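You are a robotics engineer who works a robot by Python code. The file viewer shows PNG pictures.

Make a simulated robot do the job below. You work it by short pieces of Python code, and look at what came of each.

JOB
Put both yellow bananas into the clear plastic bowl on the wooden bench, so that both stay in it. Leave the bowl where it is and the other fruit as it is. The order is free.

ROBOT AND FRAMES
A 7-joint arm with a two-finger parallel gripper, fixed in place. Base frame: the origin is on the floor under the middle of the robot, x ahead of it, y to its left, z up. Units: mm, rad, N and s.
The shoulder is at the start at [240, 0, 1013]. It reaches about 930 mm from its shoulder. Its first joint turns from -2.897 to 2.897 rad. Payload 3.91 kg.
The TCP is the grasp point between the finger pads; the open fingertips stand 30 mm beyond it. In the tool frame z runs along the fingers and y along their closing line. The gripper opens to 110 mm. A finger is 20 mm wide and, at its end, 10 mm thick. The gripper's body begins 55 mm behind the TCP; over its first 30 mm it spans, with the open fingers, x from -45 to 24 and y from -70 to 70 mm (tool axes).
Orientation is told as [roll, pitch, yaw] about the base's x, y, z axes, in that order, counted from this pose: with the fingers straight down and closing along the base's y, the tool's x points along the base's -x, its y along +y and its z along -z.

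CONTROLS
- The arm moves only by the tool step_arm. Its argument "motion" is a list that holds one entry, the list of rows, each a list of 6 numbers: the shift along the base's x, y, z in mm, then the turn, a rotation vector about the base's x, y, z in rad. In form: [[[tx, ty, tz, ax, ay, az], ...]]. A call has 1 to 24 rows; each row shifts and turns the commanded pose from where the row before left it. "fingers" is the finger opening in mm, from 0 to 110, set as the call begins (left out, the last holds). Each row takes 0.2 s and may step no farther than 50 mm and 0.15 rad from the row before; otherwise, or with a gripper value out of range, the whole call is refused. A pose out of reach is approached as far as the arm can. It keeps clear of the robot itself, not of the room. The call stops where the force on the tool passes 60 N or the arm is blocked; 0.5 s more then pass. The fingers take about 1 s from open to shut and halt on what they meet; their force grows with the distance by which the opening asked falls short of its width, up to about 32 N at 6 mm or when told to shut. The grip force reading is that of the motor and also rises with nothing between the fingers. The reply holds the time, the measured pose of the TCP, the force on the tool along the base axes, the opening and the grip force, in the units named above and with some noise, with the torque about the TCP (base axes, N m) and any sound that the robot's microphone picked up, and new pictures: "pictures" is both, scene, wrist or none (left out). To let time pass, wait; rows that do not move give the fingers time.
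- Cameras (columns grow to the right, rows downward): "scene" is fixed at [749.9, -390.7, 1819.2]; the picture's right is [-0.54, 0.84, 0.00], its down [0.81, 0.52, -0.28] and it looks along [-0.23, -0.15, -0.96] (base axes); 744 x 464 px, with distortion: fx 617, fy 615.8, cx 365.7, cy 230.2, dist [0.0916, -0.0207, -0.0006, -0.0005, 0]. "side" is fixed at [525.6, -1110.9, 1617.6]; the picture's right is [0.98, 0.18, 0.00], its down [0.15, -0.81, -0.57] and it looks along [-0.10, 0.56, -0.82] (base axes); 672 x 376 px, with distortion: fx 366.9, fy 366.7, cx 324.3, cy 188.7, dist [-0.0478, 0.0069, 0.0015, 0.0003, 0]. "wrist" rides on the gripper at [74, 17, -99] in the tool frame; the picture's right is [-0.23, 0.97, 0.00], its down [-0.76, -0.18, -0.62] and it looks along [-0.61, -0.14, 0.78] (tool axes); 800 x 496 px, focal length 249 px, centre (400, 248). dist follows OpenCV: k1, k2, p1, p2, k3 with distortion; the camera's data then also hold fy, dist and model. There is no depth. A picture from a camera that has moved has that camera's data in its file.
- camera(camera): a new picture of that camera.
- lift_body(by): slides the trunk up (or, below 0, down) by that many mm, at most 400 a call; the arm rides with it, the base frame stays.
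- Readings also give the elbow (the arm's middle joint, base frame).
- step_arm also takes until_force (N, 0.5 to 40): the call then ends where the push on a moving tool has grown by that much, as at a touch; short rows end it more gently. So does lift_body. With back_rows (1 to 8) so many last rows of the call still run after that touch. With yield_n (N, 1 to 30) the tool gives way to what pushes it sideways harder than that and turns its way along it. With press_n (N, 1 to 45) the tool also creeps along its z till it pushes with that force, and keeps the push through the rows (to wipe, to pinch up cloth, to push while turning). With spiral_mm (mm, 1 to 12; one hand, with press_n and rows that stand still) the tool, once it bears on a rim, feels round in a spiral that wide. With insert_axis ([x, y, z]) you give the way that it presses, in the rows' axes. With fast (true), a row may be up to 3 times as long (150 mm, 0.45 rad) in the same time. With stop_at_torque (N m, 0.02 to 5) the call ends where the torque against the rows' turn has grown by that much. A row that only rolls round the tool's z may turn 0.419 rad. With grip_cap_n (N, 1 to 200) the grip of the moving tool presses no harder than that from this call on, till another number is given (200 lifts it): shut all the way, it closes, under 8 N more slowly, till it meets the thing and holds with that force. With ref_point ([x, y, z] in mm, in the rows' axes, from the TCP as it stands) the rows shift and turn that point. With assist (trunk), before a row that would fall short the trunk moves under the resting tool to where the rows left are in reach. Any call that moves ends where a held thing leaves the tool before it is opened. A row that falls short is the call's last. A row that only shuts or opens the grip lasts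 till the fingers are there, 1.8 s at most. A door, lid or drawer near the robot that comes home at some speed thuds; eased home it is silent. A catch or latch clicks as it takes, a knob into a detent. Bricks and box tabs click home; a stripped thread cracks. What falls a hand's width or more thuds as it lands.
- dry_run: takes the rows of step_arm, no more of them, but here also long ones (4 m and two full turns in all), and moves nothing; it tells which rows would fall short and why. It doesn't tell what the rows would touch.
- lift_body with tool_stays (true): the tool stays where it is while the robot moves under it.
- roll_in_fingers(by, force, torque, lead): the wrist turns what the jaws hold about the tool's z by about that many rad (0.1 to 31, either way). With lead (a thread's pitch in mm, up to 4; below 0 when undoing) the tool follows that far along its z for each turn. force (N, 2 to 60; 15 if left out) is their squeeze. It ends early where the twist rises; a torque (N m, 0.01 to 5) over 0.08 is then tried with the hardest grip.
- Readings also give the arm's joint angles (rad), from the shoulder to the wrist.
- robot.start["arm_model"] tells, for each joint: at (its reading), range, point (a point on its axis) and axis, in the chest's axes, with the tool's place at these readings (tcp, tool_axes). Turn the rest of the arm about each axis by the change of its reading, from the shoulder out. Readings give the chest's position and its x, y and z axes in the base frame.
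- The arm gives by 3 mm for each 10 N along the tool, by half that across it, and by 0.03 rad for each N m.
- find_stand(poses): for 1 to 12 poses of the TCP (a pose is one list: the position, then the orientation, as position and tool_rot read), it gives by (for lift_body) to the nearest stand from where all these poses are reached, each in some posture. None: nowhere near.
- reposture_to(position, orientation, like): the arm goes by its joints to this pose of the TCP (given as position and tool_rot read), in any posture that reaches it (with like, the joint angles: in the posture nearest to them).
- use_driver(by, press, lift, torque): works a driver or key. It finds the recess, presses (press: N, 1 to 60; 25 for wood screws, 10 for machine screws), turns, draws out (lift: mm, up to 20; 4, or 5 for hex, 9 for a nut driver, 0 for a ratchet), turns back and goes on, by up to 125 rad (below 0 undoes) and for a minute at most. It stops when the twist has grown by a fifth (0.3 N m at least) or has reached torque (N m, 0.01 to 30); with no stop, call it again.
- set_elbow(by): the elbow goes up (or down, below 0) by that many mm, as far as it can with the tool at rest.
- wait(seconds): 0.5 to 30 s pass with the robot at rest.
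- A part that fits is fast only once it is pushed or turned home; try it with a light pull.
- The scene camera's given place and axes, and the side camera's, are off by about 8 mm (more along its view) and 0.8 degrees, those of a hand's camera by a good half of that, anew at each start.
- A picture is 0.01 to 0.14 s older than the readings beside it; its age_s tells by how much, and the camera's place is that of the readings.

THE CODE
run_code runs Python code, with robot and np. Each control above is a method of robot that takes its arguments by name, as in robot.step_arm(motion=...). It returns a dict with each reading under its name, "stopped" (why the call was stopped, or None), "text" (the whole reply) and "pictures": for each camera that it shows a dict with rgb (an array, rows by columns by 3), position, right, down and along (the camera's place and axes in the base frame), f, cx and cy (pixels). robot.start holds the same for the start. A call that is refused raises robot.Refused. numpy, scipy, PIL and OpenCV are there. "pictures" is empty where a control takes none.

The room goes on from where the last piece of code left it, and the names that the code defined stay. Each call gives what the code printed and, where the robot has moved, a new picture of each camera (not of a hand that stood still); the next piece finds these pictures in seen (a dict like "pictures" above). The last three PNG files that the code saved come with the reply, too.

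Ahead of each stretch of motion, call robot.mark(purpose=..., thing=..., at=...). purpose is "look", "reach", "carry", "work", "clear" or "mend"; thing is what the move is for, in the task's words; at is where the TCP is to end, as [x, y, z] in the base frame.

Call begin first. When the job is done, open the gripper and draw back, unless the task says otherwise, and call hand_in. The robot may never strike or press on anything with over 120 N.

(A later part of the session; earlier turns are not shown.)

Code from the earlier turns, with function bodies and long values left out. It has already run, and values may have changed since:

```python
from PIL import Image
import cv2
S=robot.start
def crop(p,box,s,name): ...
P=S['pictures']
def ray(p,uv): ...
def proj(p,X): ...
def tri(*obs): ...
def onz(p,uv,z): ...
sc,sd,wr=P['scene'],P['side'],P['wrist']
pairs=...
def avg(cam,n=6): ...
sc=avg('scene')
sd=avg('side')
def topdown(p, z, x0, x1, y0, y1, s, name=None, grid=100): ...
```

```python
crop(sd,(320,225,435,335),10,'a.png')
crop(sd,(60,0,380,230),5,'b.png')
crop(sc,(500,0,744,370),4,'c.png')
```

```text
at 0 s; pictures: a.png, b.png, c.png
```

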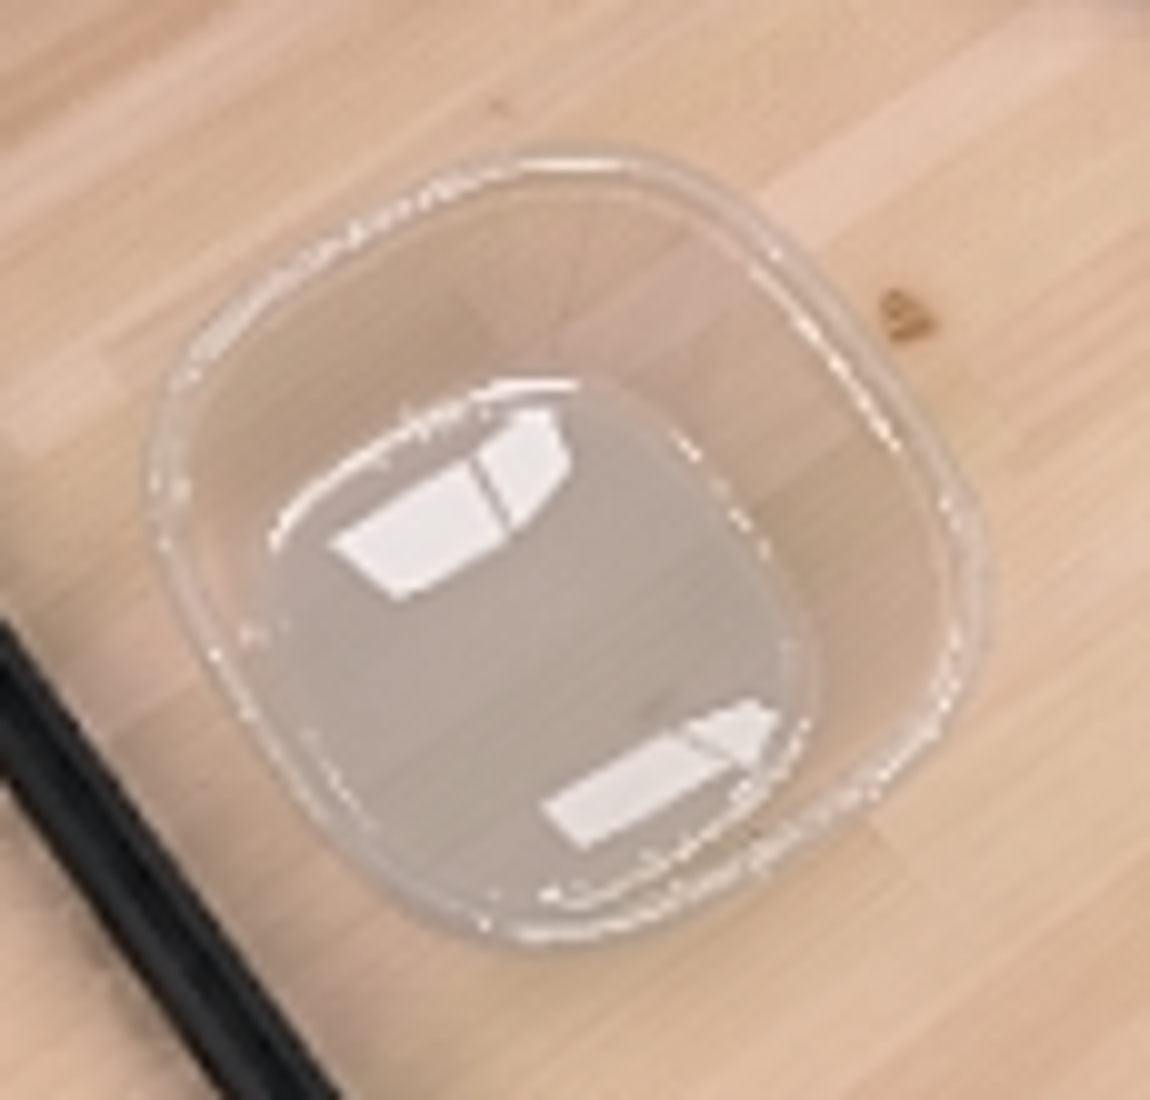

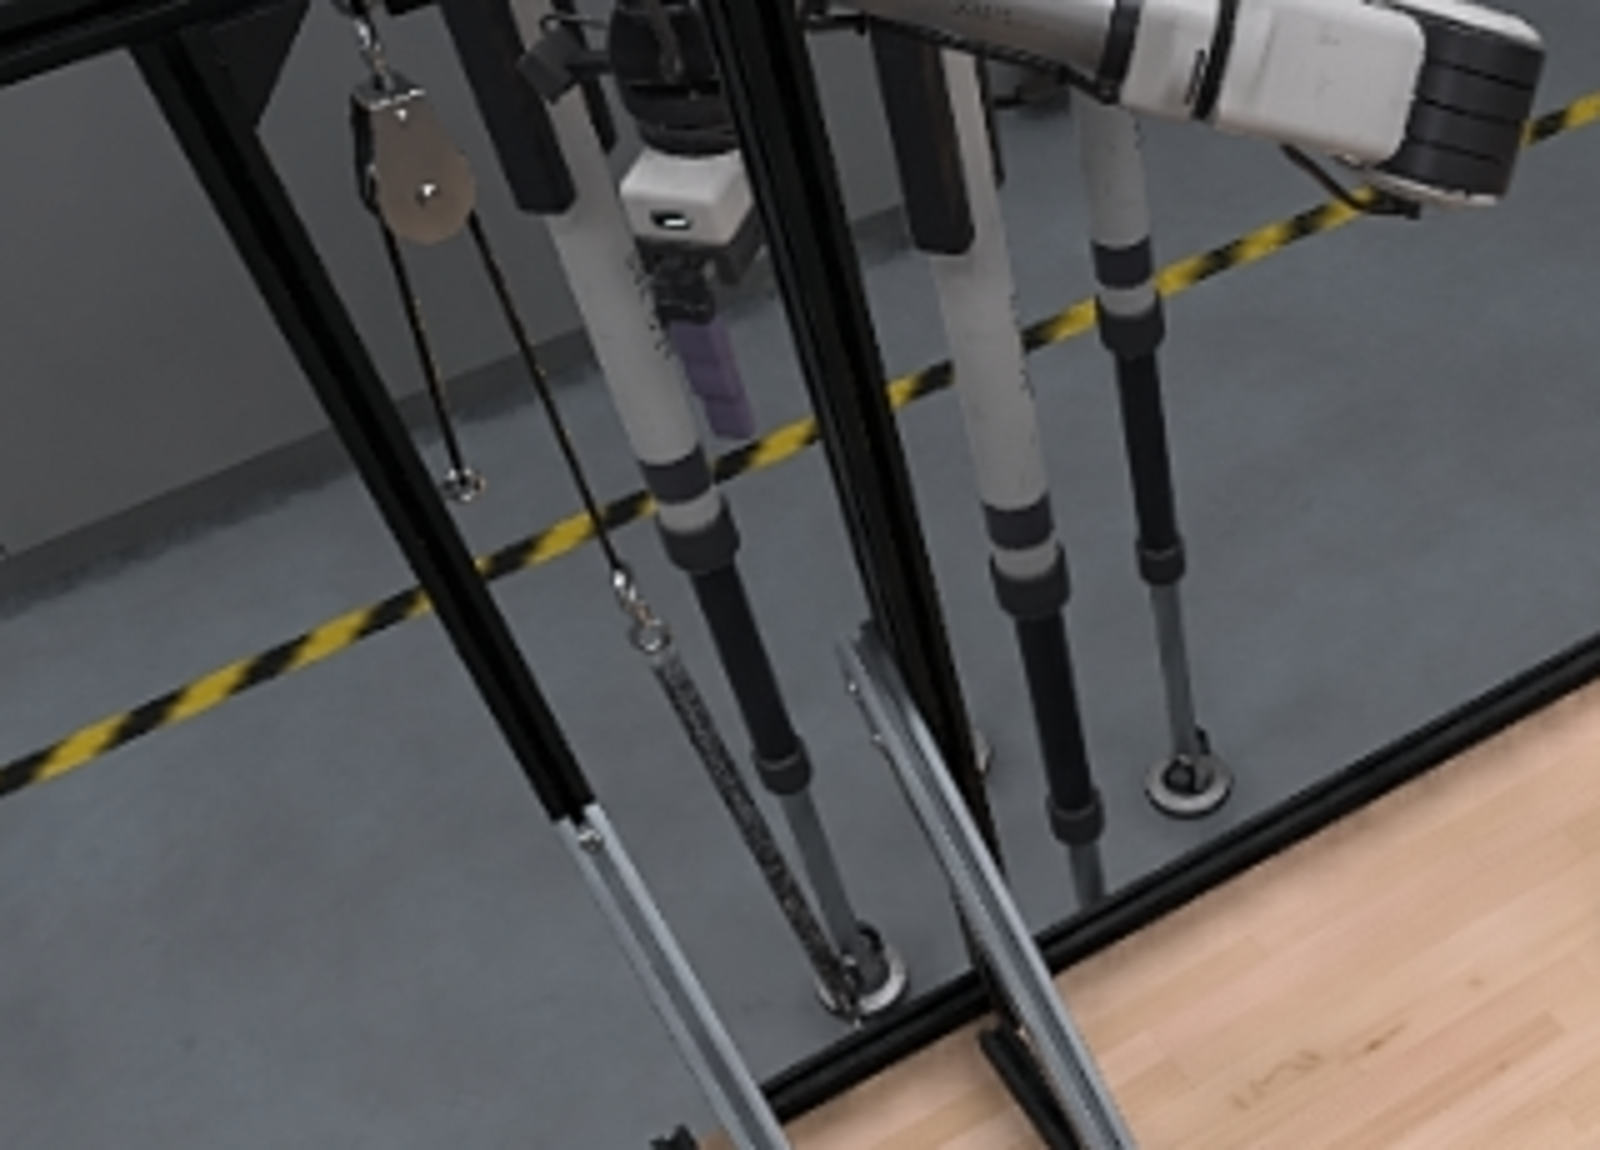

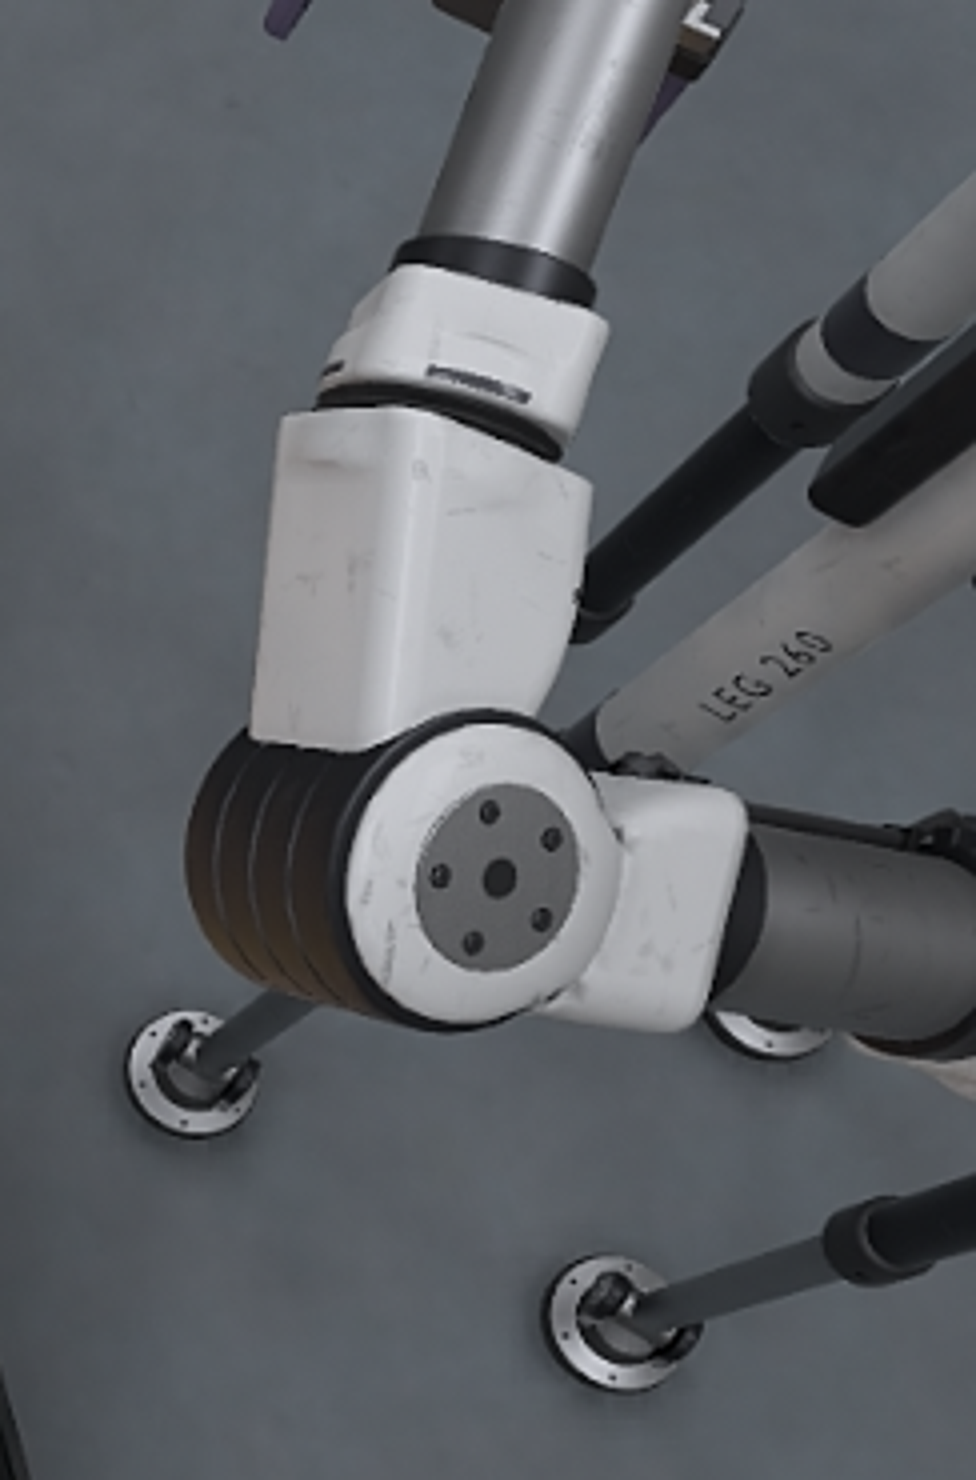

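```python
from scipy.optimize import least_squares, minimize
from scipy.spatial.transform import Rotation as Rot
def adj(p,d):
    q=dict(p);R=Rot.from_rotvec(d[3:6]).as_matrix()
    q['position']=np.array(p['position'])+d[:3]
    for k in('right','down','along'):q[k]=R@p[k]
    return q
def hp(im,s1=1.5,s2=10):
    g=np.log(im.astype(np.float32)[...,2]+10);return cv2.GaussianBlur(g,(0,0),s1)-cv2.GaussianBlur(g,(0,0),s2)
x0,x1,y0,y1=200,1150,-1150,-100
Ta=hp(topdown(sc,747,x0,x1,y0,y1,1,grid=0),2);Tb=hp(topdown(sd,747,x0,x1,y0,y1,1,grid=0),1)
M=[]
for (x,y) in [(659,-681),(682,-267),(626,-284),(410,-588),(448,-572),(575,-655),(830,-840),(688,-968),(508,-585),(462,-520),(825,-690),(928,-543),(812,-392)]:
    c,r=x-x0,y1-y;h=16
    t=Ta[r-h:r+h+1,c-h:c+h+1];w=Tb[r-h-14:r+h+15,c-h:c+h+29]
    m=cv2.matchTemplate(w,t,cv2.TM_CCOEFF_NORMED);_,mx,_,l=cv2.minMaxLoc(m)
    dx,dy=l[0],14-l[1];print((x,y),round(mx,2),dx,dy)
    if mx>.72:M.append((proj(sc,[x,y,747])[0],proj(sd,[x+dx,y+dy,747])[0],(x,y)))
def cp(u,v,o,s):return np.array([o[0]+(u+.5)/s-.5,o[1]+(v+.5)/s-.5])
free=[(cp(162,248,(160,120),8),cp(714,691,(0,0),2)),(cp(1015,85,(160,120),8),cp(1229,1098,(0,0),4)),(cp(205,425,(250,270),6),cp(702,955,(370,125),10)),(cp(765,152,(250,270),6),cp(175,580,(370,125),10))]
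el=np.array(S['elbow']);ax4=np.array(S['arm_model']['axis'][3])
def res(v):
    a=adj(sc,v[:6]);b=adj(sd,v[6:12]);w=adj(wr,v[12:18]);zt,fa,fb,t=v[18:22]
    r=[v[:3]/6,v[3:6]/.009,v[6:9]/6,v[9:12]/.009,v[12:15]/3,v[15:18]/.005]
    r+=[(proj(a,[101.5,-454,1026])[0]-cp(276,34,(500,0),4))/1.2,(proj(b,[101.5,-459,1026])[0]-cp(732,437,(60,0),5))/1]
    r+=[(proj(a,el-t*ax4)[0]-cp(499,878,(500,0),4))/1.5,[(t-65)/15]]
    r+=[(proj(a,[fa,-fb,12])[0]-cp(193,1071,(500,0),4))/1,(proj(a,[fa,fb,12])[0]-cp(615,1320,(500,0),4))/1,(proj(b,[fa,fb,12])[0]-cp(1188,787,(60,0),5))/1,(proj(b,[-fa,-fb,12])[0]-cp(860,980,(60,0),5))/1,
        (proj(w,[fa,-fb,12])[0]-[460,66])/1.5,(proj(w,[fa,fb,12])[0]-[556,37])/1.5]
    i=22
    for ua,ub,_ in M:
        X=[v[i],v[i+1],zt];i+=2;r+=[(proj(a,X)[0]-ua)/.4,(proj(b,X)[0]-ub)/.4]
    for ua,ub in free:
        X=v[i:i+3];i+=3;r+=[(proj(a,X)[0]-ua)/.6,(proj(b,X)[0]-ub)/.6]
    return np.concatenate(r)
v0=np.concatenate([np.zeros(18),[747,120,170,65]]+[m[2] for m in M]+[tri((sc,a),(sd,b))[0] for a,b in free])
o=least_squares(res,v0,loss='soft_l1',x_scale='jac');v=o.x
print(v[:3],np.degrees(v[3:6]),v[6:9],np.degrees(v[9:12]),v[12:15],np.degrees(v[15:18]),v[18:22],v[22:]);print(o.fun)
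dsc,dsd=v[:6].copy(),v[6:12].copy();SC=adj(sc,dsc);SD=adj(sd,dsd);ZT=v[18]
rimA=[cp(u,w,(160,120),8) for u,w in [(130,520),(140,400),(180,310),(260,235),(380,188),(520,165),(650,158),(760,178),(850,235),(910,330),(942,460),(952,600),(938,730),(880,830),(780,895),(640,930),(480,942),(350,930),(240,880),(170,790),(137,660)]]
rimB=[cp(u,w,(320,225),10) for u,w in [(142,480),(165,380),(240,290),(350,215),(460,162),(580,142),(690,165),(780,228),(870,335),(950,455),(992,580),(980,690),(920,775),(800,860),(680,925),(560,952),(450,930),(350,860),(260,750),(180,620)]]
botA=[cp(u,w,(160,120),8) for u,w in [(355,680),(368,570),(420,485),(520,435),(650,412),(770,436),(845,505),(878,620),(880,740),(365,790),(430,885)]]
botB=[cp(u,w,(320,225),10) for u,w in [(275,620),(310,530),(400,450),(520,400),(610,400),(685,445),(765,548),(798,660),(785,750),(670,850),(550,895),(440,880),(340,790),(290,700)]]
def sqr(xy,c,th,n):
    d=xy-c;a=d[...,0]*np.cos(th)+d[...,1]*np.sin(th);b=-d[...,0]*np.sin(th)+d[...,1]*np.cos(th)
    return (np.abs(a)**n+np.abs(b)**n)**(1/n)
def rb(v):
    c=v[:2];th,n,R,z,Rb=v[2:7]
    Pr=np.array([onz(SC,u,z) for u in rimA]+[onz(SD,u,z) for u in rimB])[:,:2]
    Pb=np.array([onz(SC,u,ZT+3) for u in botA]+[onz(SD,u,ZT+3) for u in botB])[:,:2]
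    return np.r_[sqr(Pr,c,th,n)-R,.5*(sqr(Pb,c,th,n)-Rb)]
o=least_squares(rb,[578,-790,.7,2.6,88,815,60]);BW=o.x;print('bowl',BW,np.degrees(BW[2]),o.fun)
topdown(SC,ZT+17,540,860,-600,-280,4,'a.png',20)
```

```text
(659, -681) 0.98 13 -8
(682, -267) 0.99 8 -4
(626, -284) 0.62 28 14
(410, -588) 0.99 11 -10
(448, -572) 0.98 11 -10
(575, -655) 0.42 28 10
(830, -840) 0.97 17 -8
(688, -968) 0.22 21 -8
(508, -585) 0.99 11 -9
(462, -520) 0.94 21 2
(825, -690) 0.81 14 -6
(928, -543) 0.44 18 2
(812, -392) 0.78 12 -2
[-1.6  4.8 14.3] [-0.6 -0.4  0.3] [-10.   -0.7   7.8] [-0.1  0.  -0.4] [0.4 0.7 0.2] [ 0.2 -0.1 -0.1] [751.1 127.  167.   44.4] [ 665.5 -691.1  686.8 -272.5  414.  -597.8  452.3 -581.6  839.6 -852.1
  512.7 -594.4  467.  -528.   833.4 -699.6  818.9 -397.7  555.1 -934.4
  772.4  414.7 -792.8  772.2  737.6 -575.8  760.1  585.9 -482.3  768.2]
[-0.3  0.8  2.4 -1.1 -0.8  0.6 -1.7 -0.1  1.3 -0.2  0.  -0.8  0.1  0.2
  0.1  0.6 -0.3 -0.3  1.  -3.7 -0.1 -0.   0.1  0.2 -1.4 -0.4  0.6 -0.3
  0.  -0.6 -0.8  4.   2.7  0.3 -0.6  0.2  0.8 -0.  -0.2  0.2 -0.2  0.1
 -0.2  0.5 -0.2 -0.2 -0.1 -0.  -0.3 -0.3 -0.2  0.  -0.7  0.1  0.1 -0.1
  0.1 -0.1 -0.2  0.2 -0.4  0.2  1.4 -9.7  5.5  0.3 -0.3  0.7  0.1 -0.
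  0.3 -0.6  0.4 -0.3  0.2 -0.4 -0.2 -0.1  0.1 -0.2 -0.1  0.1 -0.1  0.2
  0.1  0.1 -0.1  0.2  0.1]
bowl [ 577.  -793.9    0.7    2.8   87.7  832.3   59.3] 39.81216343075257 [-1.1  0.1  0.8  1.2  1.1  1.4  1.2  0.4 -0.6 -1.3 -0.7 -0.6  1.1  2.1
  1.8  1.  -0.4 -1.5 -1.7 -1.7 -1.3  0.2 -0.3 -0.6  0.5  0.6 -0.3 -0.1
 -0.4 -0.8 -0.9 -0.5  0.8  1.1  0.5  0.5  0.2 -0.5 -1.1 -0.6  0.3  0.3
 -0.2 -0.2  0.1  0.8 -0.3 -0.3  0.3  0.5  0.7  0.5 -1.3 -2.5 -1.5 -1.1
  0.7  1.9  2.2  0.4  0.5  0.1 -0.8 -0.7  0.1 -0.2]
at 0 s; pictures: a.png
```

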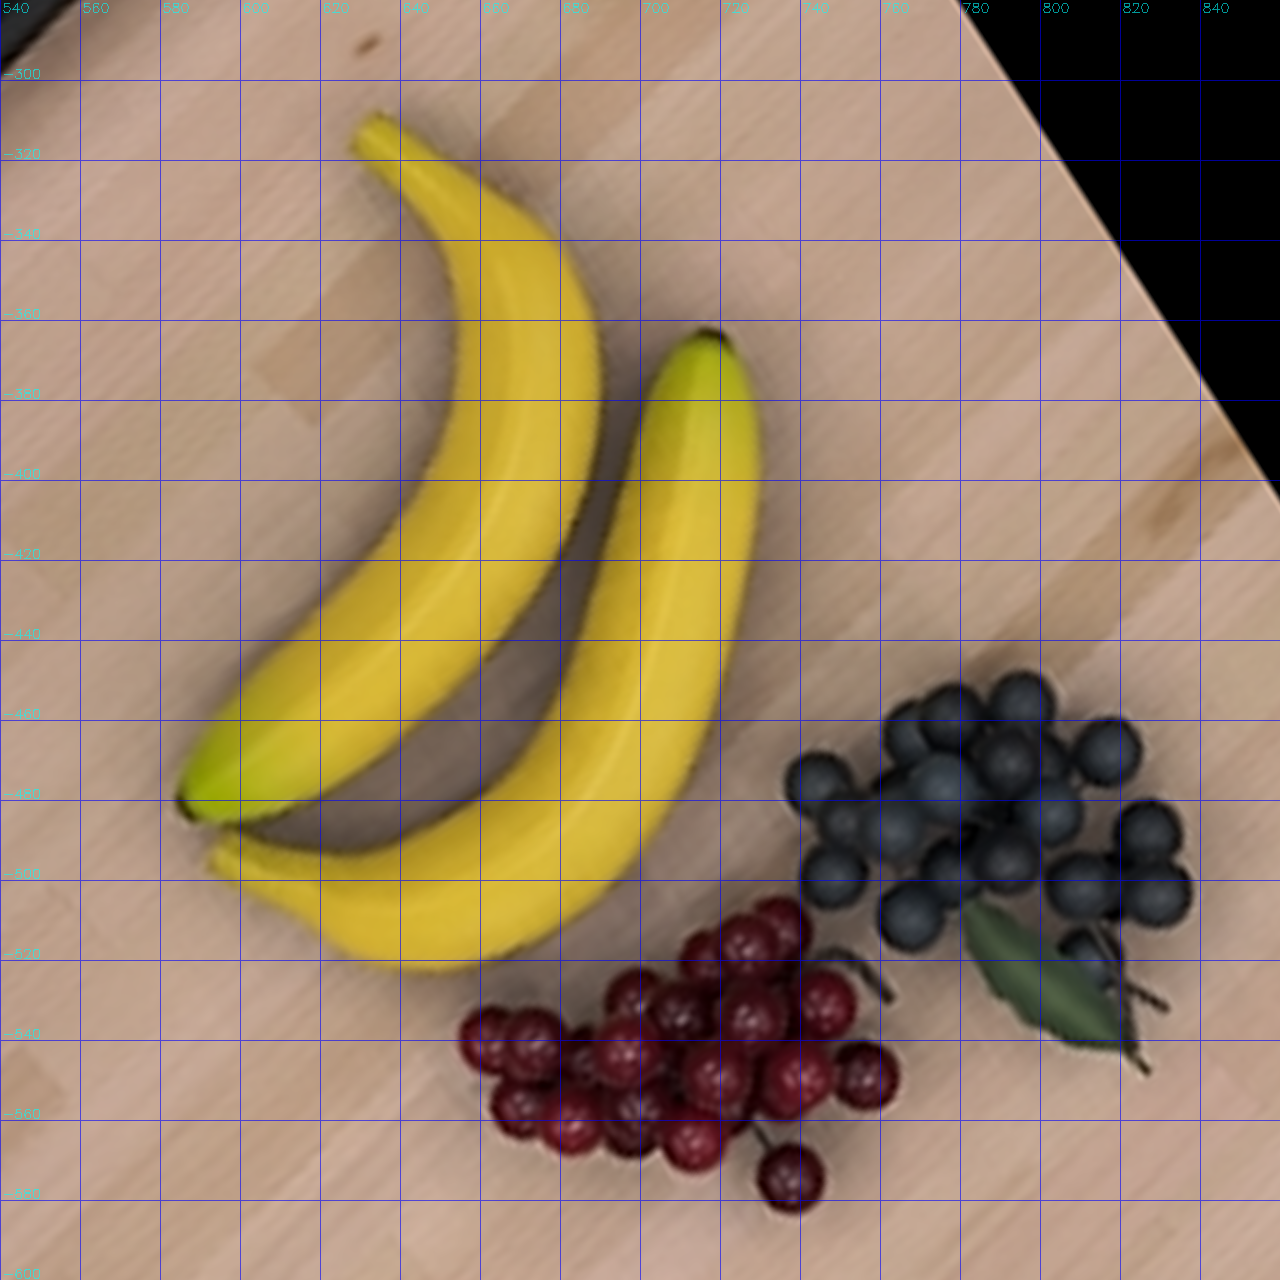

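```python
R0=np.diag([-1.,1,-1])
def Rtool(rpy):return Rot.from_euler('xyz',rpy).as_matrix()@R0
def rpy(R):return Rot.from_matrix(R@R0.T).as_euler('xyz')
Rs=Rtool(S['tool_rot']);ps=np.array(S['position'])
def ontool(uv,axis,val):
    o,v=ray(wr,uv);o=Rs.T@(o-ps);v=Rs.T@v;return o+v*(val-o[axis])/v[axis]
for u in [(1005,325),(1030,318),(1050,321),(1088,358),(1125,359),(1170,395),(1240,440),(1285,482),(1180,507),(1313,482),(1380,530)]:print(u,ontool(np.array(u)/2,0,10))
for u in [(1005,325),(1005,392),(1095,520),(1180,507)]:print('y55',u,ontool(np.array(u)/2,1,55))
for u in [(600,420),(628,465),(567,610),(468,628)]:print('y-55',u,ontool(np.array(u)/2,1,-55))
for u in [(1283,493),(358,648),(230,805),(1478,652),(1440,678),(250,820)]:print('x24',u,ontool(np.array(u)/2,0,24))
print('cam in side',(proj(SD,wr['position'])-[60,0])*5, 'wrist',(proj(SD,ps+[0,0,205])-[60,0])*5)
def Ryt(yaw,tilt,spin=0):
    return (Rot.from_euler('z',yaw,degrees=True)*Rot.from_euler('y',-tilt,degrees=True)*Rot.from_euler('z',spin,degrees=True)).as_matrix()@R0
def longrows(poses,p=None,R=None):
    rows=[]
    for q,Q in poses:
        rows.append([*(np.array(q)-p),*Rot.from_matrix(Q@R.T).as_rotvec()]);p,R=np.array(q,float),Q
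    return [[[float(x) for x in r] for r in rows]]
for tilt in (38,42,46,50):
    Rr=Ryt(-67,tilt);pr=np.array([577,-794,805])-16*Rr[:,2]
    r=robot.dry_run(motion=longrows([([400,-390,1000],Ryt(20,0)),([646,-431,900],Ryt(43,0)),([646,-431,784],Ryt(43,0)),([646,-431,900],Ryt(43,0)),(pr+[0,0,100],Rr),(pr,Rr)],ps,Rs))
    print(tilt,np.linalg.norm(pr-205*Rr[:,2]-[240.8,.9,1013]),r['text'])
```

```text
(1005, 325) [10.  62.1 43.6]
(1030, 318) [10.  69.4 44.6]
(1050, 321) [10.  73.  39.7]
(1088, 358) [10.  72.3 14.8]
(1125, 359) [10.  78.7 10.8]
(1170, 395) [10.  78.7 -7.2]
(1240, 440) [ 10.   80.5 -24.9]
(1285, 482) [ 10.   79.4 -36.8]
(1180, 507) [ 10.   63.3 -38.5]
(1313, 482) [ 10.   82.6 -37.8]
(1380, 530) [ 10.   82.9 -48.8]
y55 (1005, 325) [19.7 55.  21.6]
y55 (1005, 392) [ 2.  55.  20.4]
y55 (1095, 520) [  2.   55.  -30.6]
y55 (1180, 507) [ 21.1  55.  -49.1]
y-55 (600, 420) [ 16.8 -55.   24.6]
y-55 (628, 465) [ -0.3 -55.   26.2]
y-55 (567, 610) [ -2.2 -55.  -27.6]
y-55 (468, 628) [ 17.2 -55.  -46.6]
x24 (1283, 493) [ 24.   63.9 -52.4]
x24 (358, 648) [ 24.  -65.4 -53.4]
x24 (230, 805) [ 24.  -65.7 -75.3]
x24 (1478, 652) [ 24.   63.9 -74.3]
x24 (1440, 678) [ 24.   59.5 -76.1]
x24 (250, 820) [ 24.  -60.7 -77.3]
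cam in side [[574.2  91.9]] wrist [[ 640.2 -110.5]]
38 727.8003781570034 would fall short: row 5, 6 (row 5: the arm is stretched; short by 9.0 mm and 0.052 rad; no clear posture reaches the last pose from here; it does with the tool turned by [-0.489, -0.209, 0.0] rad about the base axes; with assist the robot looks for a place from which the rows are in reach)
42 716.5339282565096 every row is in reach
46 706.2045045861832 every row is in reach
50 696.9051471162226 every row is in reach
at 0 s; pictures: scene, wrist, side
```

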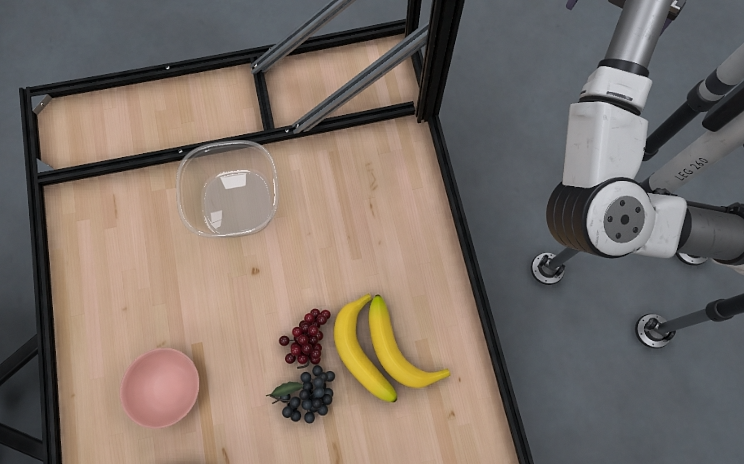

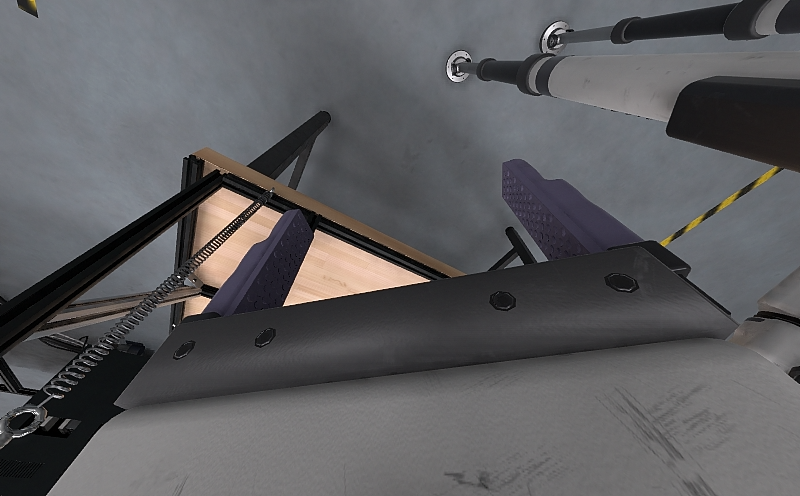

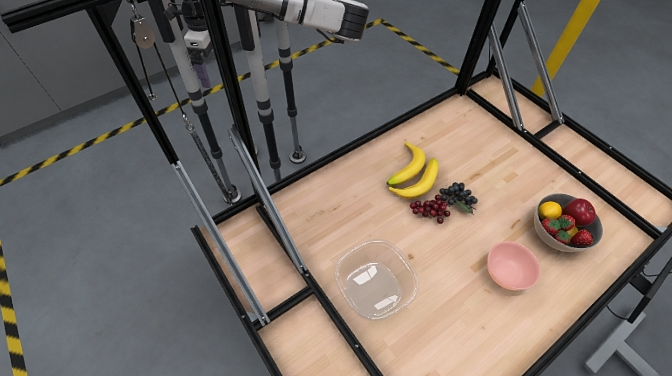

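```python
from scipy.interpolate import PchipInterpolator as PC, CubicSpline
def ban(pts,n=26):
    a=np.array(pts,float);xy=np.c_[540+a[:,0]/4,-280-a[:,1]/4];s=np.r_[0,np.cumsum(np.linalg.norm(np.diff(xy,axis=0),axis=1))]
    t=np.linspace(0,s[-1],n);return np.c_[CubicSpline(s,xy)(t),np.full(n,ZT+17.5)],PC(s,a[:,2])(t),t
bA=ban([(195,795,6),(222,772,12),(275,728,16.5),(360,665,17.5),(440,590,18),(495,510,18),(528,400,18),(522,300,16.5),(480,225,11.5),(420,170,7),(382,140,6)])
bB=ban([(709,352,6),(705,385,11.5),(697,450,16),(675,560,17),(650,680,18),(610,770,18),(540,850,18),(440,905,16.5),(350,900,12),(280,875,7),(233,856,6)])
def com(X,r):w=r**2;return (X*w[:,None]).sum(0)/w.sum()
print(com(*bA[:2]),com(*bB[:2]),bA[2][-1],bB[2][-1])
def segd(p,a,b):
    a=np.array(a,float);b=np.array(b,float);t=np.clip(((p-a)@(b-a))/((b-a)@(b-a)),0,1);return p-a-t[...,None]*(b-a)
def bowld(X,signed=True):
    rho=sqr(X[...,:2],BW[:2],BW[2],BW[3]);p=np.stack([rho,X[...,2]-ZT],-1);H=BW[5]-ZT
    d=np.min([np.linalg.norm(segd(p,a,b),axis=-1) for a,b in [((0,3),(63,3)),((63,3),(82,H)),((82,H),(88,H))]],0)
    if signed:
        ins=(p[...,1]<3)|((p[...,1]<H)&(rho>63+19*(p[...,1]-3)/(H-3)));d=np.where(ins,-d,d)
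    return d
def boxpts(x,y,z,st=7):
    g=[np.linspace(a,b,max(2,int((b-a)/st)+1)) for a,b in(x,y,z)];G=np.stack(np.meshgrid(*g,indexing='ij'),-1)
    m=np.ones(G.shape[:3],bool);m[1:-1,1:-1,1:-1]=False;return G[m]
def grip(w):
    h=w/2
    return np.vstack([boxpts((-10,10),(h,h+10),(5,30)),boxpts((-10,10),(-h-10,-h),(5,30)),boxpts((-11,11),(h,h+15),(-55,5)),boxpts((-11,11),(-h-15,-h),(-55,5)),boxpts((-45,24),(-66,66),(-85,-55)),boxpts((-45,32),(-70,70),(-120,-85),10),boxpts((58,105),(-5,40),(-130,-85),10)])
GP=grip(54)
def grasp(b,s,phi,zt=3):
    X,r,t=b;c=CubicSpline(t,X);p=c(s);d=c(s+10)-c(s-10);yaw=np.degrees(np.arctan2(d[1],d[0]))
    R=Ryt(yaw,phi);f=np.radians(phi);dep=30-(17.5-zt-10*abs(np.sin(f)))/np.cos(f)
    return p-dep*R[:,2],R,yaw
SH=np.array([240.8,.9,1000])
def place(b,g,others=None,x0=None,reach=714,cl=4):
    L=(b[0]-g[0])@g[1];r=b[1]
    def pose(v):return v[:3],Ryt(*v[3:6])
    def f(v):
        p,R=pose(v);X=L@R.T+p;G=GP@R.T+p
        pen=[np.minimum(bowld(X)-r-cl*np.clip((X[:,2]-ZT-r-3)/10,0,1),0),np.minimum(bowld(G,False)-7,0),[min(reach-np.linalg.norm(p-205*R[:,2]-SH),0)]]
        if others is not None:
            Y,ro=others;pen+=[np.minimum(np.linalg.norm(X[:,None]-Y,axis=2)-r[:,None]-ro,0).ravel(),np.minimum(np.linalg.norm(GP[:300,None]@R.T+p-Y,axis=2)-ro-1,0).ravel()]
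        return com(X,r)[2]-ZT+sum(np.sum(np.square(q)) for q in pen)
    o=minimize(f,x0,method='BFGS',options=dict(maxiter=150));p,R=pose(o.x);return o.x,o.fun,L@R.T+p
sol={}
for phi in (0,10,20,30):
    g=grasp(bA,77,phi)
    for sp in(-50,-20,10):
        v,fv,X=place(bA,g,x0=[575,-785,850,-67,44,sp]);sol[phi,sp]=(v,X)
        print(phi,sp,v,round(fv,1),'tip',X[0]-[*BW[:2],ZT],'stem',X[-1]-[*BW[:2],ZT])
print(g)
```

```text
[ 648.6 -409.3  768.6] [ 686.1 -458.4  768.6] 211.92160922729974 216.8920962284636
0 -50 [ 558.8 -781.7  817.8  -72.    39.9  -14.9] 66.8 tip [-3.4 63.7  9.5] stem [ 68.4 -47.6 116.4]
0 -20 [ 558.8 -781.7  817.8  -72.    39.9  -14.9] 66.8 tip [-3.4 63.7  9.5] stem [ 68.4 -47.6 116.4]
0 10 [ 584.1 -775.8  822.1  -65.5   41.4   15.4] 67.1 tip [-21.5  56.8   9. ] stem [121.4  17.4  92.8]
10 -50 [ 554.4 -788.8  815.7  -82.3   43.6    0.4] 60.9 tip [-19.5  57.8  10. ] stem [ 73.7 -57.3  94.1]
10 -20 [ 554.4 -788.8  815.7  -82.3   43.6    0.4] 60.9 tip [-19.5  57.8  10. ] stem [ 73.7 -57.3  94.1]
10 10 [ 554.4 -788.8  815.7  -82.3   43.6    0.4] 60.9 tip [-19.5  57.8  10. ] stem [ 73.7 -57.3  94.1]
20 -50 [ 554.9 -783.3  820.9  -95.4   48.    -1.9] 65.3 tip [-4.1 62.7 22.2] stem [ 53.7 -79.7  95.5]
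20 -20 [ 554.9 -783.3  820.9  -95.4   48.    -1.9] 65.3 tip [-4.1 62.7 22.2] stem [ 53.7 -79.7  95.5]
20 10 [ 554.9 -783.3  820.9  -95.4   48.    -1.9] 65.3 tip [-4.1 62.7 22.2] stem [ 53.7 -79.7  95.5]
30 -50 [ 550.2 -783.   827.   -98.    55.7    3.4] 71.4 tip [-12.7  62.7  31.7] stem [ 51.3 -82.4  93.9]
30 -20 [ 559.4 -778.3  826.3 -102.6   54.    -0.1] 70.5 tip [ 4.7 66.1 33.1] stem [ 48.2 -86.4  95.2]
30 10 [ 559.4 -778.3  826.3 -102.6   54.    -0.1] 70.5 tip [ 4.7 66.1 33.1] stem [ 48.2 -86.4  95.2]
(array([ 641.6, -436.7,  785.1]), array([[-0.6, -0.7,  0.3],
       [-0.6,  0.7,  0.4],
       [-0.5,  0. , -0.9]]), np.float64(47.620628572191706))
at 0 s; pictures: none, as the robot has not moved
```

```python
def settle(Xs,rs,mu=.6,T=1.2,dt=4e-4):
    # rough rigid-body model, unit mass, mm
    B=[]
    for X,r in zip(Xs,rs):
        c=com(X,r);L=X-c;w=r**2/np.sum(r**2)
        I=sum(wi*((l@l+.4*ri*ri)*np.eye(3)-np.outer(l,l)) for wi,l,ri in zip(w,L,r))
        B.append(dict(c=c,R=np.eye(3),v=np.zeros(3),w=np.zeros(3),L=L,r=r,Ii=np.linalg.inv(I)))
    E=np.vstack([np.zeros(3),np.eye(3)*.01])
    def cf(pen,n,vr):
        vn=np.sum(vr*n,1);fn=np.maximum(3e4*pen-150*vn*np.minimum(pen/.1,1),0);vt=vr-vn[:,None]*n;s=np.linalg.norm(vt,axis=1)+1e-9
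        return fn[:,None]*n-(np.minimum(mu*fn,400*s)/s)[:,None]*vt
    for it in range(int(T/dt)):
        for b in B:
            b['X']=X=b['L']@b['R'].T+b['c'];D=bowld(X[:,None]+E);pen=b['r']-D[:,0];m=pen>0
            b['F']=np.array([0,0,-9810.]);b['T']=np.zeros(3)
            if m.any():
                n=D[m,1:]-D[m,:1];n/=np.linalg.norm(n,axis=1)[:,None];a=X[m]-n*b['r'][m,None]-b['c']
                F=cf(pen[m],n,b['v']+np.cross(b['w'],a));b['F']+=F.sum(0);b['T']+=np.cross(a,F).sum(0)
        if len(B)==2:
            p,q=B;d=p['X'][:,None]-q['X'];l=np.linalg.norm(d,axis=2);pen=p['r'][:,None]+q['r']-l;i,j=np.nonzero(pen>0)
            if len(i):
                n=d[i,j]/l[i,j,None];C=p['X'][i]-n*p['r'][i,None];a=C-p['c'];a2=C-q['c']
                F=cf(pen[i,j],n,p['v']+np.cross(p['w'],a)-q['v']-np.cross(q['w'],a2))
                p['F']+=F.sum(0);p['T']+=np.cross(a,F).sum(0);q['F']-=F.sum(0);q['T']-=np.cross(a2,F).sum(0)
        for b in B:
            b['v']+=b['F']*dt;b['w']+=b['R']@b['Ii']@b['R'].T@b['T']*dt;b['w']*=1-3*dt;b['c']=b['c']+b['v']*dt;b['R']=cv2.Rodrigues(b['w']*dt)[0]@b['R']
    return [b['X'] for b in B]
O=np.array([*BW[:2],ZT])
def draw(Xs,rs,G=None):
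    im=np.full((300,600,3),255,np.uint8)
    t=np.linspace(0,2*np.pi,100);u=np.c_[np.cos(t),np.sin(t)];u/=sqr(u,0,BW[2],BW[3])[:,None]
    for k,(fx,key) in enumerate([(lambda X:np.c_[150+X[:,0],150-X[:,1]],2),(lambda X:np.c_[450-X[:,1]*.92+X[:,0]*.39,250-X[:,2]],0)]):
        it=[(x-O,ri,c) for X,r,c in zip(Xs,rs,[(230,200,0),(230,130,0)]) for x,ri in zip(X,r)]
        for x,ri,c in sorted(it,key=lambda a:a[0][key]*(1 if key else -1)):cv2.circle(im,tuple(int(a) for a in fx(x[None])[0]),int(ri),c,-1)
        for R_,z in((63,3),(82,81),(88,81)):cv2.polylines(im,[fx(np.c_[u*R_,np.full(100,z)]).astype(np.int32)],True,(0,0,200))
        if G is not None:
            for a in fx(G-O).astype(int):cv2.circle(im,(int(a[0]),int(a[1])),0,(80,80,80))
    return im
import time;t0=time.time()
vA,XA=sol[10,-20];gA=grasp(bA,77,10);ims=[draw([XA],[bA[1]],GP@Ryt(*vA[3:]).T+vA[:3])]
rest={}
for mu in(.3,.9):
    Y=settle([XA],[bA[1]],mu,.8)[0];rest[mu]=Y;print(mu,com(Y,bA[1])-O,Y[0]-O,Y[-1]-O);ims.append(draw([Y],[bA[1]]))
for mu in (.3,.9):
  for s,phi,x in[(95,10,[590,-785,860,-55,44,0])]:
    gB=grasp(bB,s,phi);v,fv,X=place(bB,gB,(rest[mu],bA[1]),x);print('B',v,fv,X[0]-O,X[-1]-O)
    ims.append(draw([rest[mu],X],[bA[1],bB[1]],GP@Ryt(*v[3:]).T+v[:3]))
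    Z=settle([rest[mu],X],[bA[1],bB[1]],mu,.8);print([com(a,r)-O for a,r in zip(Z,[bA[1],bB[1]])]);ims.append(draw(Z,[bA[1],bB[1]]))
ims.insert(1,ims[0]*0+255)
Image.fromarray(np.vstack([np.hstack(ims[i:i+2]) for i in range(0,len(ims),2)])).save('a.png');print(time.time()-t0)
```

```text
0.3 [  1.2 -22.   42.4] [-5.  65.5 16. ] [  7.5 -61.4 128.8]
0.9 [ -6.7 -26.8  46.9] [-23.5  57.   13.7] [ 34.1 -55.2 128.1]
B [ 593.5 -766.6  829.7  -48.7   42.1   38.4] 72.39497009122096 [-66.5  12.1  38.2] [ 65.8 -57.2 126.1]
[array([  0.8, -22. ,  42. ]), array([21. ,  9.4, 66.7])]
B [ 589.4 -788.3  832.2  -82.2   50.   -12. ] 69.94182951608542 [ 3.8 64.4  8.9] [-70.8 -61.7 101.5]
[array([ -6.8, -27.2,  46.3]), array([ -4. , -10.6,  67.4])]
4.751802682876587
at 0 s; pictures: a.png
```

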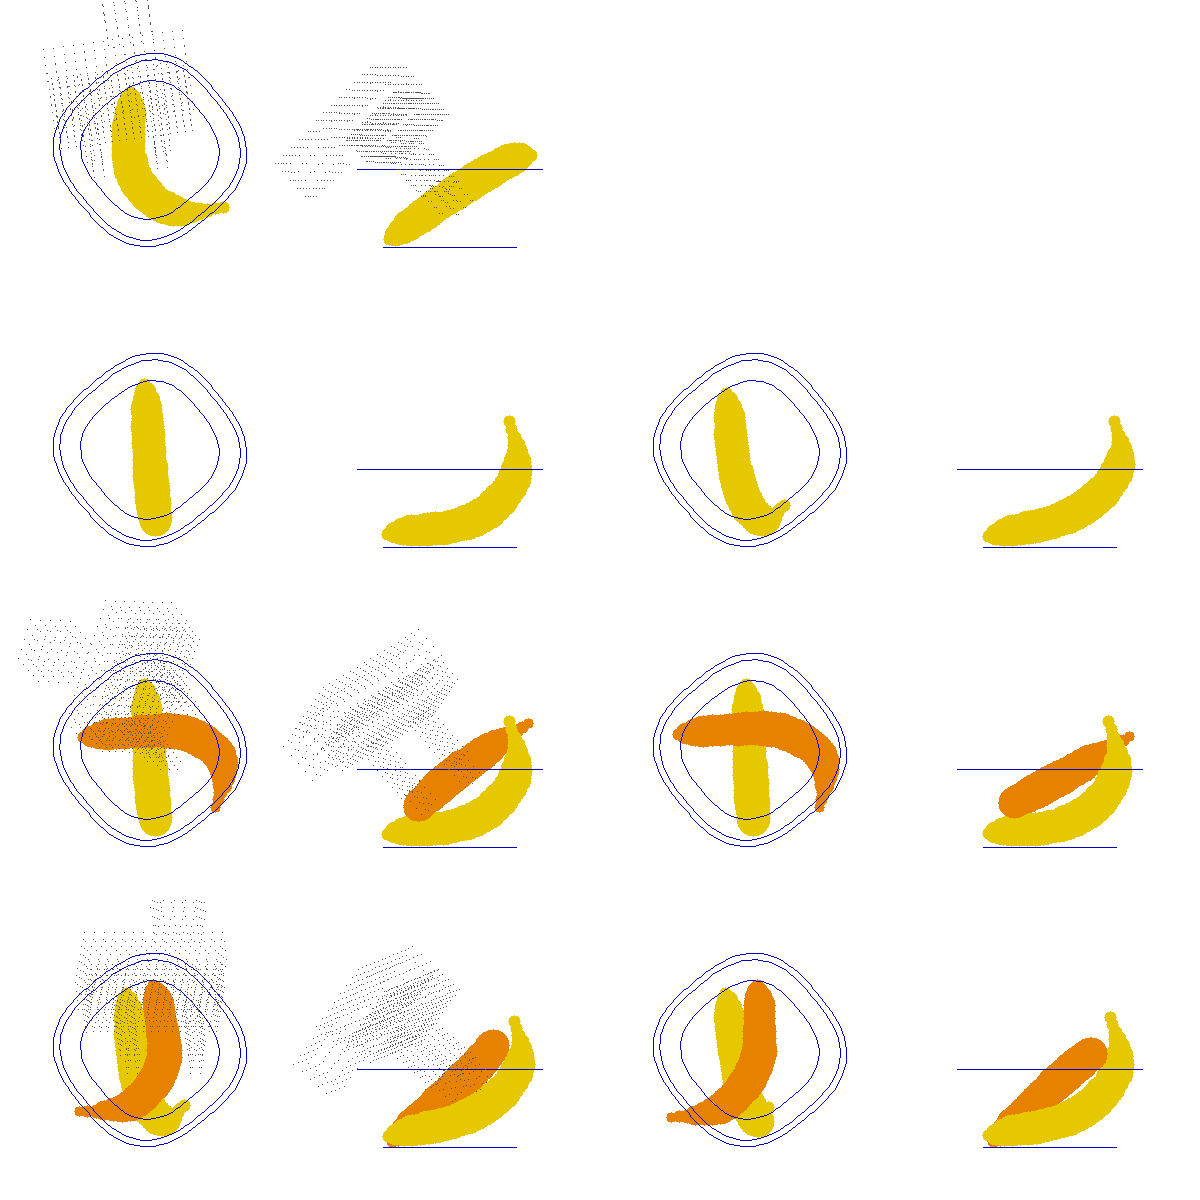

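```python
t0=time.time();cand=[]
for phi in (0,12):
    g=grasp(bA,77,phi)
    for sp in(-150,-120,-90,-60,-20,30,70):
        v,fv,X=place(bA,g,x0=[575,-775,870,-67,46,sp])
        if any(c[0]==phi and np.abs(c[1]-v).max()<3 for c in cand):continue
        Y=settle([X],[bA[1]],.7,.8)[0];cand.append((phi,v,X,Y))
        print(phi,sp,v,round(fv,1),'rest',com(Y,bA[1])-O)
ims=[np.hstack([draw([X],[bA[1]],GP@Ryt(*v[3:]).T+v[:3]),draw([Y],[bA[1]])]) for phi,v,X,Y in cand]
n=(len(ims)+1)//2
Image.fromarray(np.vstack(ims[:n])).save('a.png');Image.fromarray(np.vstack(ims[n:])).save('b.png');print(time.time()-t0)
```

```text
0 -150 [ 590.7 -760.6  837.2  -39.2   43.6 -128. ] 75.7 rest [15.1  7.4 60.6]
0 -120 [ 597.1 -769.5  836.   -69.8   41.3 -118.1] 76.5 rest [ 8.4 -0.9 54.2]
0 -90 [ 580.2 -770.2  833.9  -87.7   43.1  -94.4] 80.2 rest [-12.4  -2.5  58.8]
0 -60 [ 564.8 -776.6  832.3  -79.4   40.   -75.1] 80.3 rest [-21.7  -8.9  47.2]
0 -20 [ 558.8 -781.7  817.8  -72.    39.9  -14.9] 66.8 rest [ -3.2 -24.1  44.1]
0 30 [ 584.1 -775.8  822.1  -65.5   41.4   15.4] 67.1 rest [ 22.4 -12.   51.7]
0 70 [ 554.8 -795.8  823.8  -73.6   44.4   18.6] 69.1 rest [  2.6 -30.5  51.9]
12 -150 [ 608.9 -781.9  841.   -67.    47.6 -174.8] 66.1 rest [38.7  4.2 52.2]
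12 -120 [ 588.1 -760.6  837.   -42.3   41.6 -117.2] 74.0 rest [14.   8.9 57.8]
12 -60 [ 560.2 -774.3  841.3  -50.6   39.8  -81.8] 84.5 rest [ -6.3 -11.4  70.3]
12 -20 [ 550.1 -788.8  816.5  -88.2   45.1    1.7] 61.5 rest [-12.2 -26.5  46.6]
12 30 [ 559.2 -796.9  816.6  -57.1   46.9    4. ] 62.0 rest [  5.5 -27.4  51.3]
13.293779373168945
at 0 s; pictures: a.png, b.png
```

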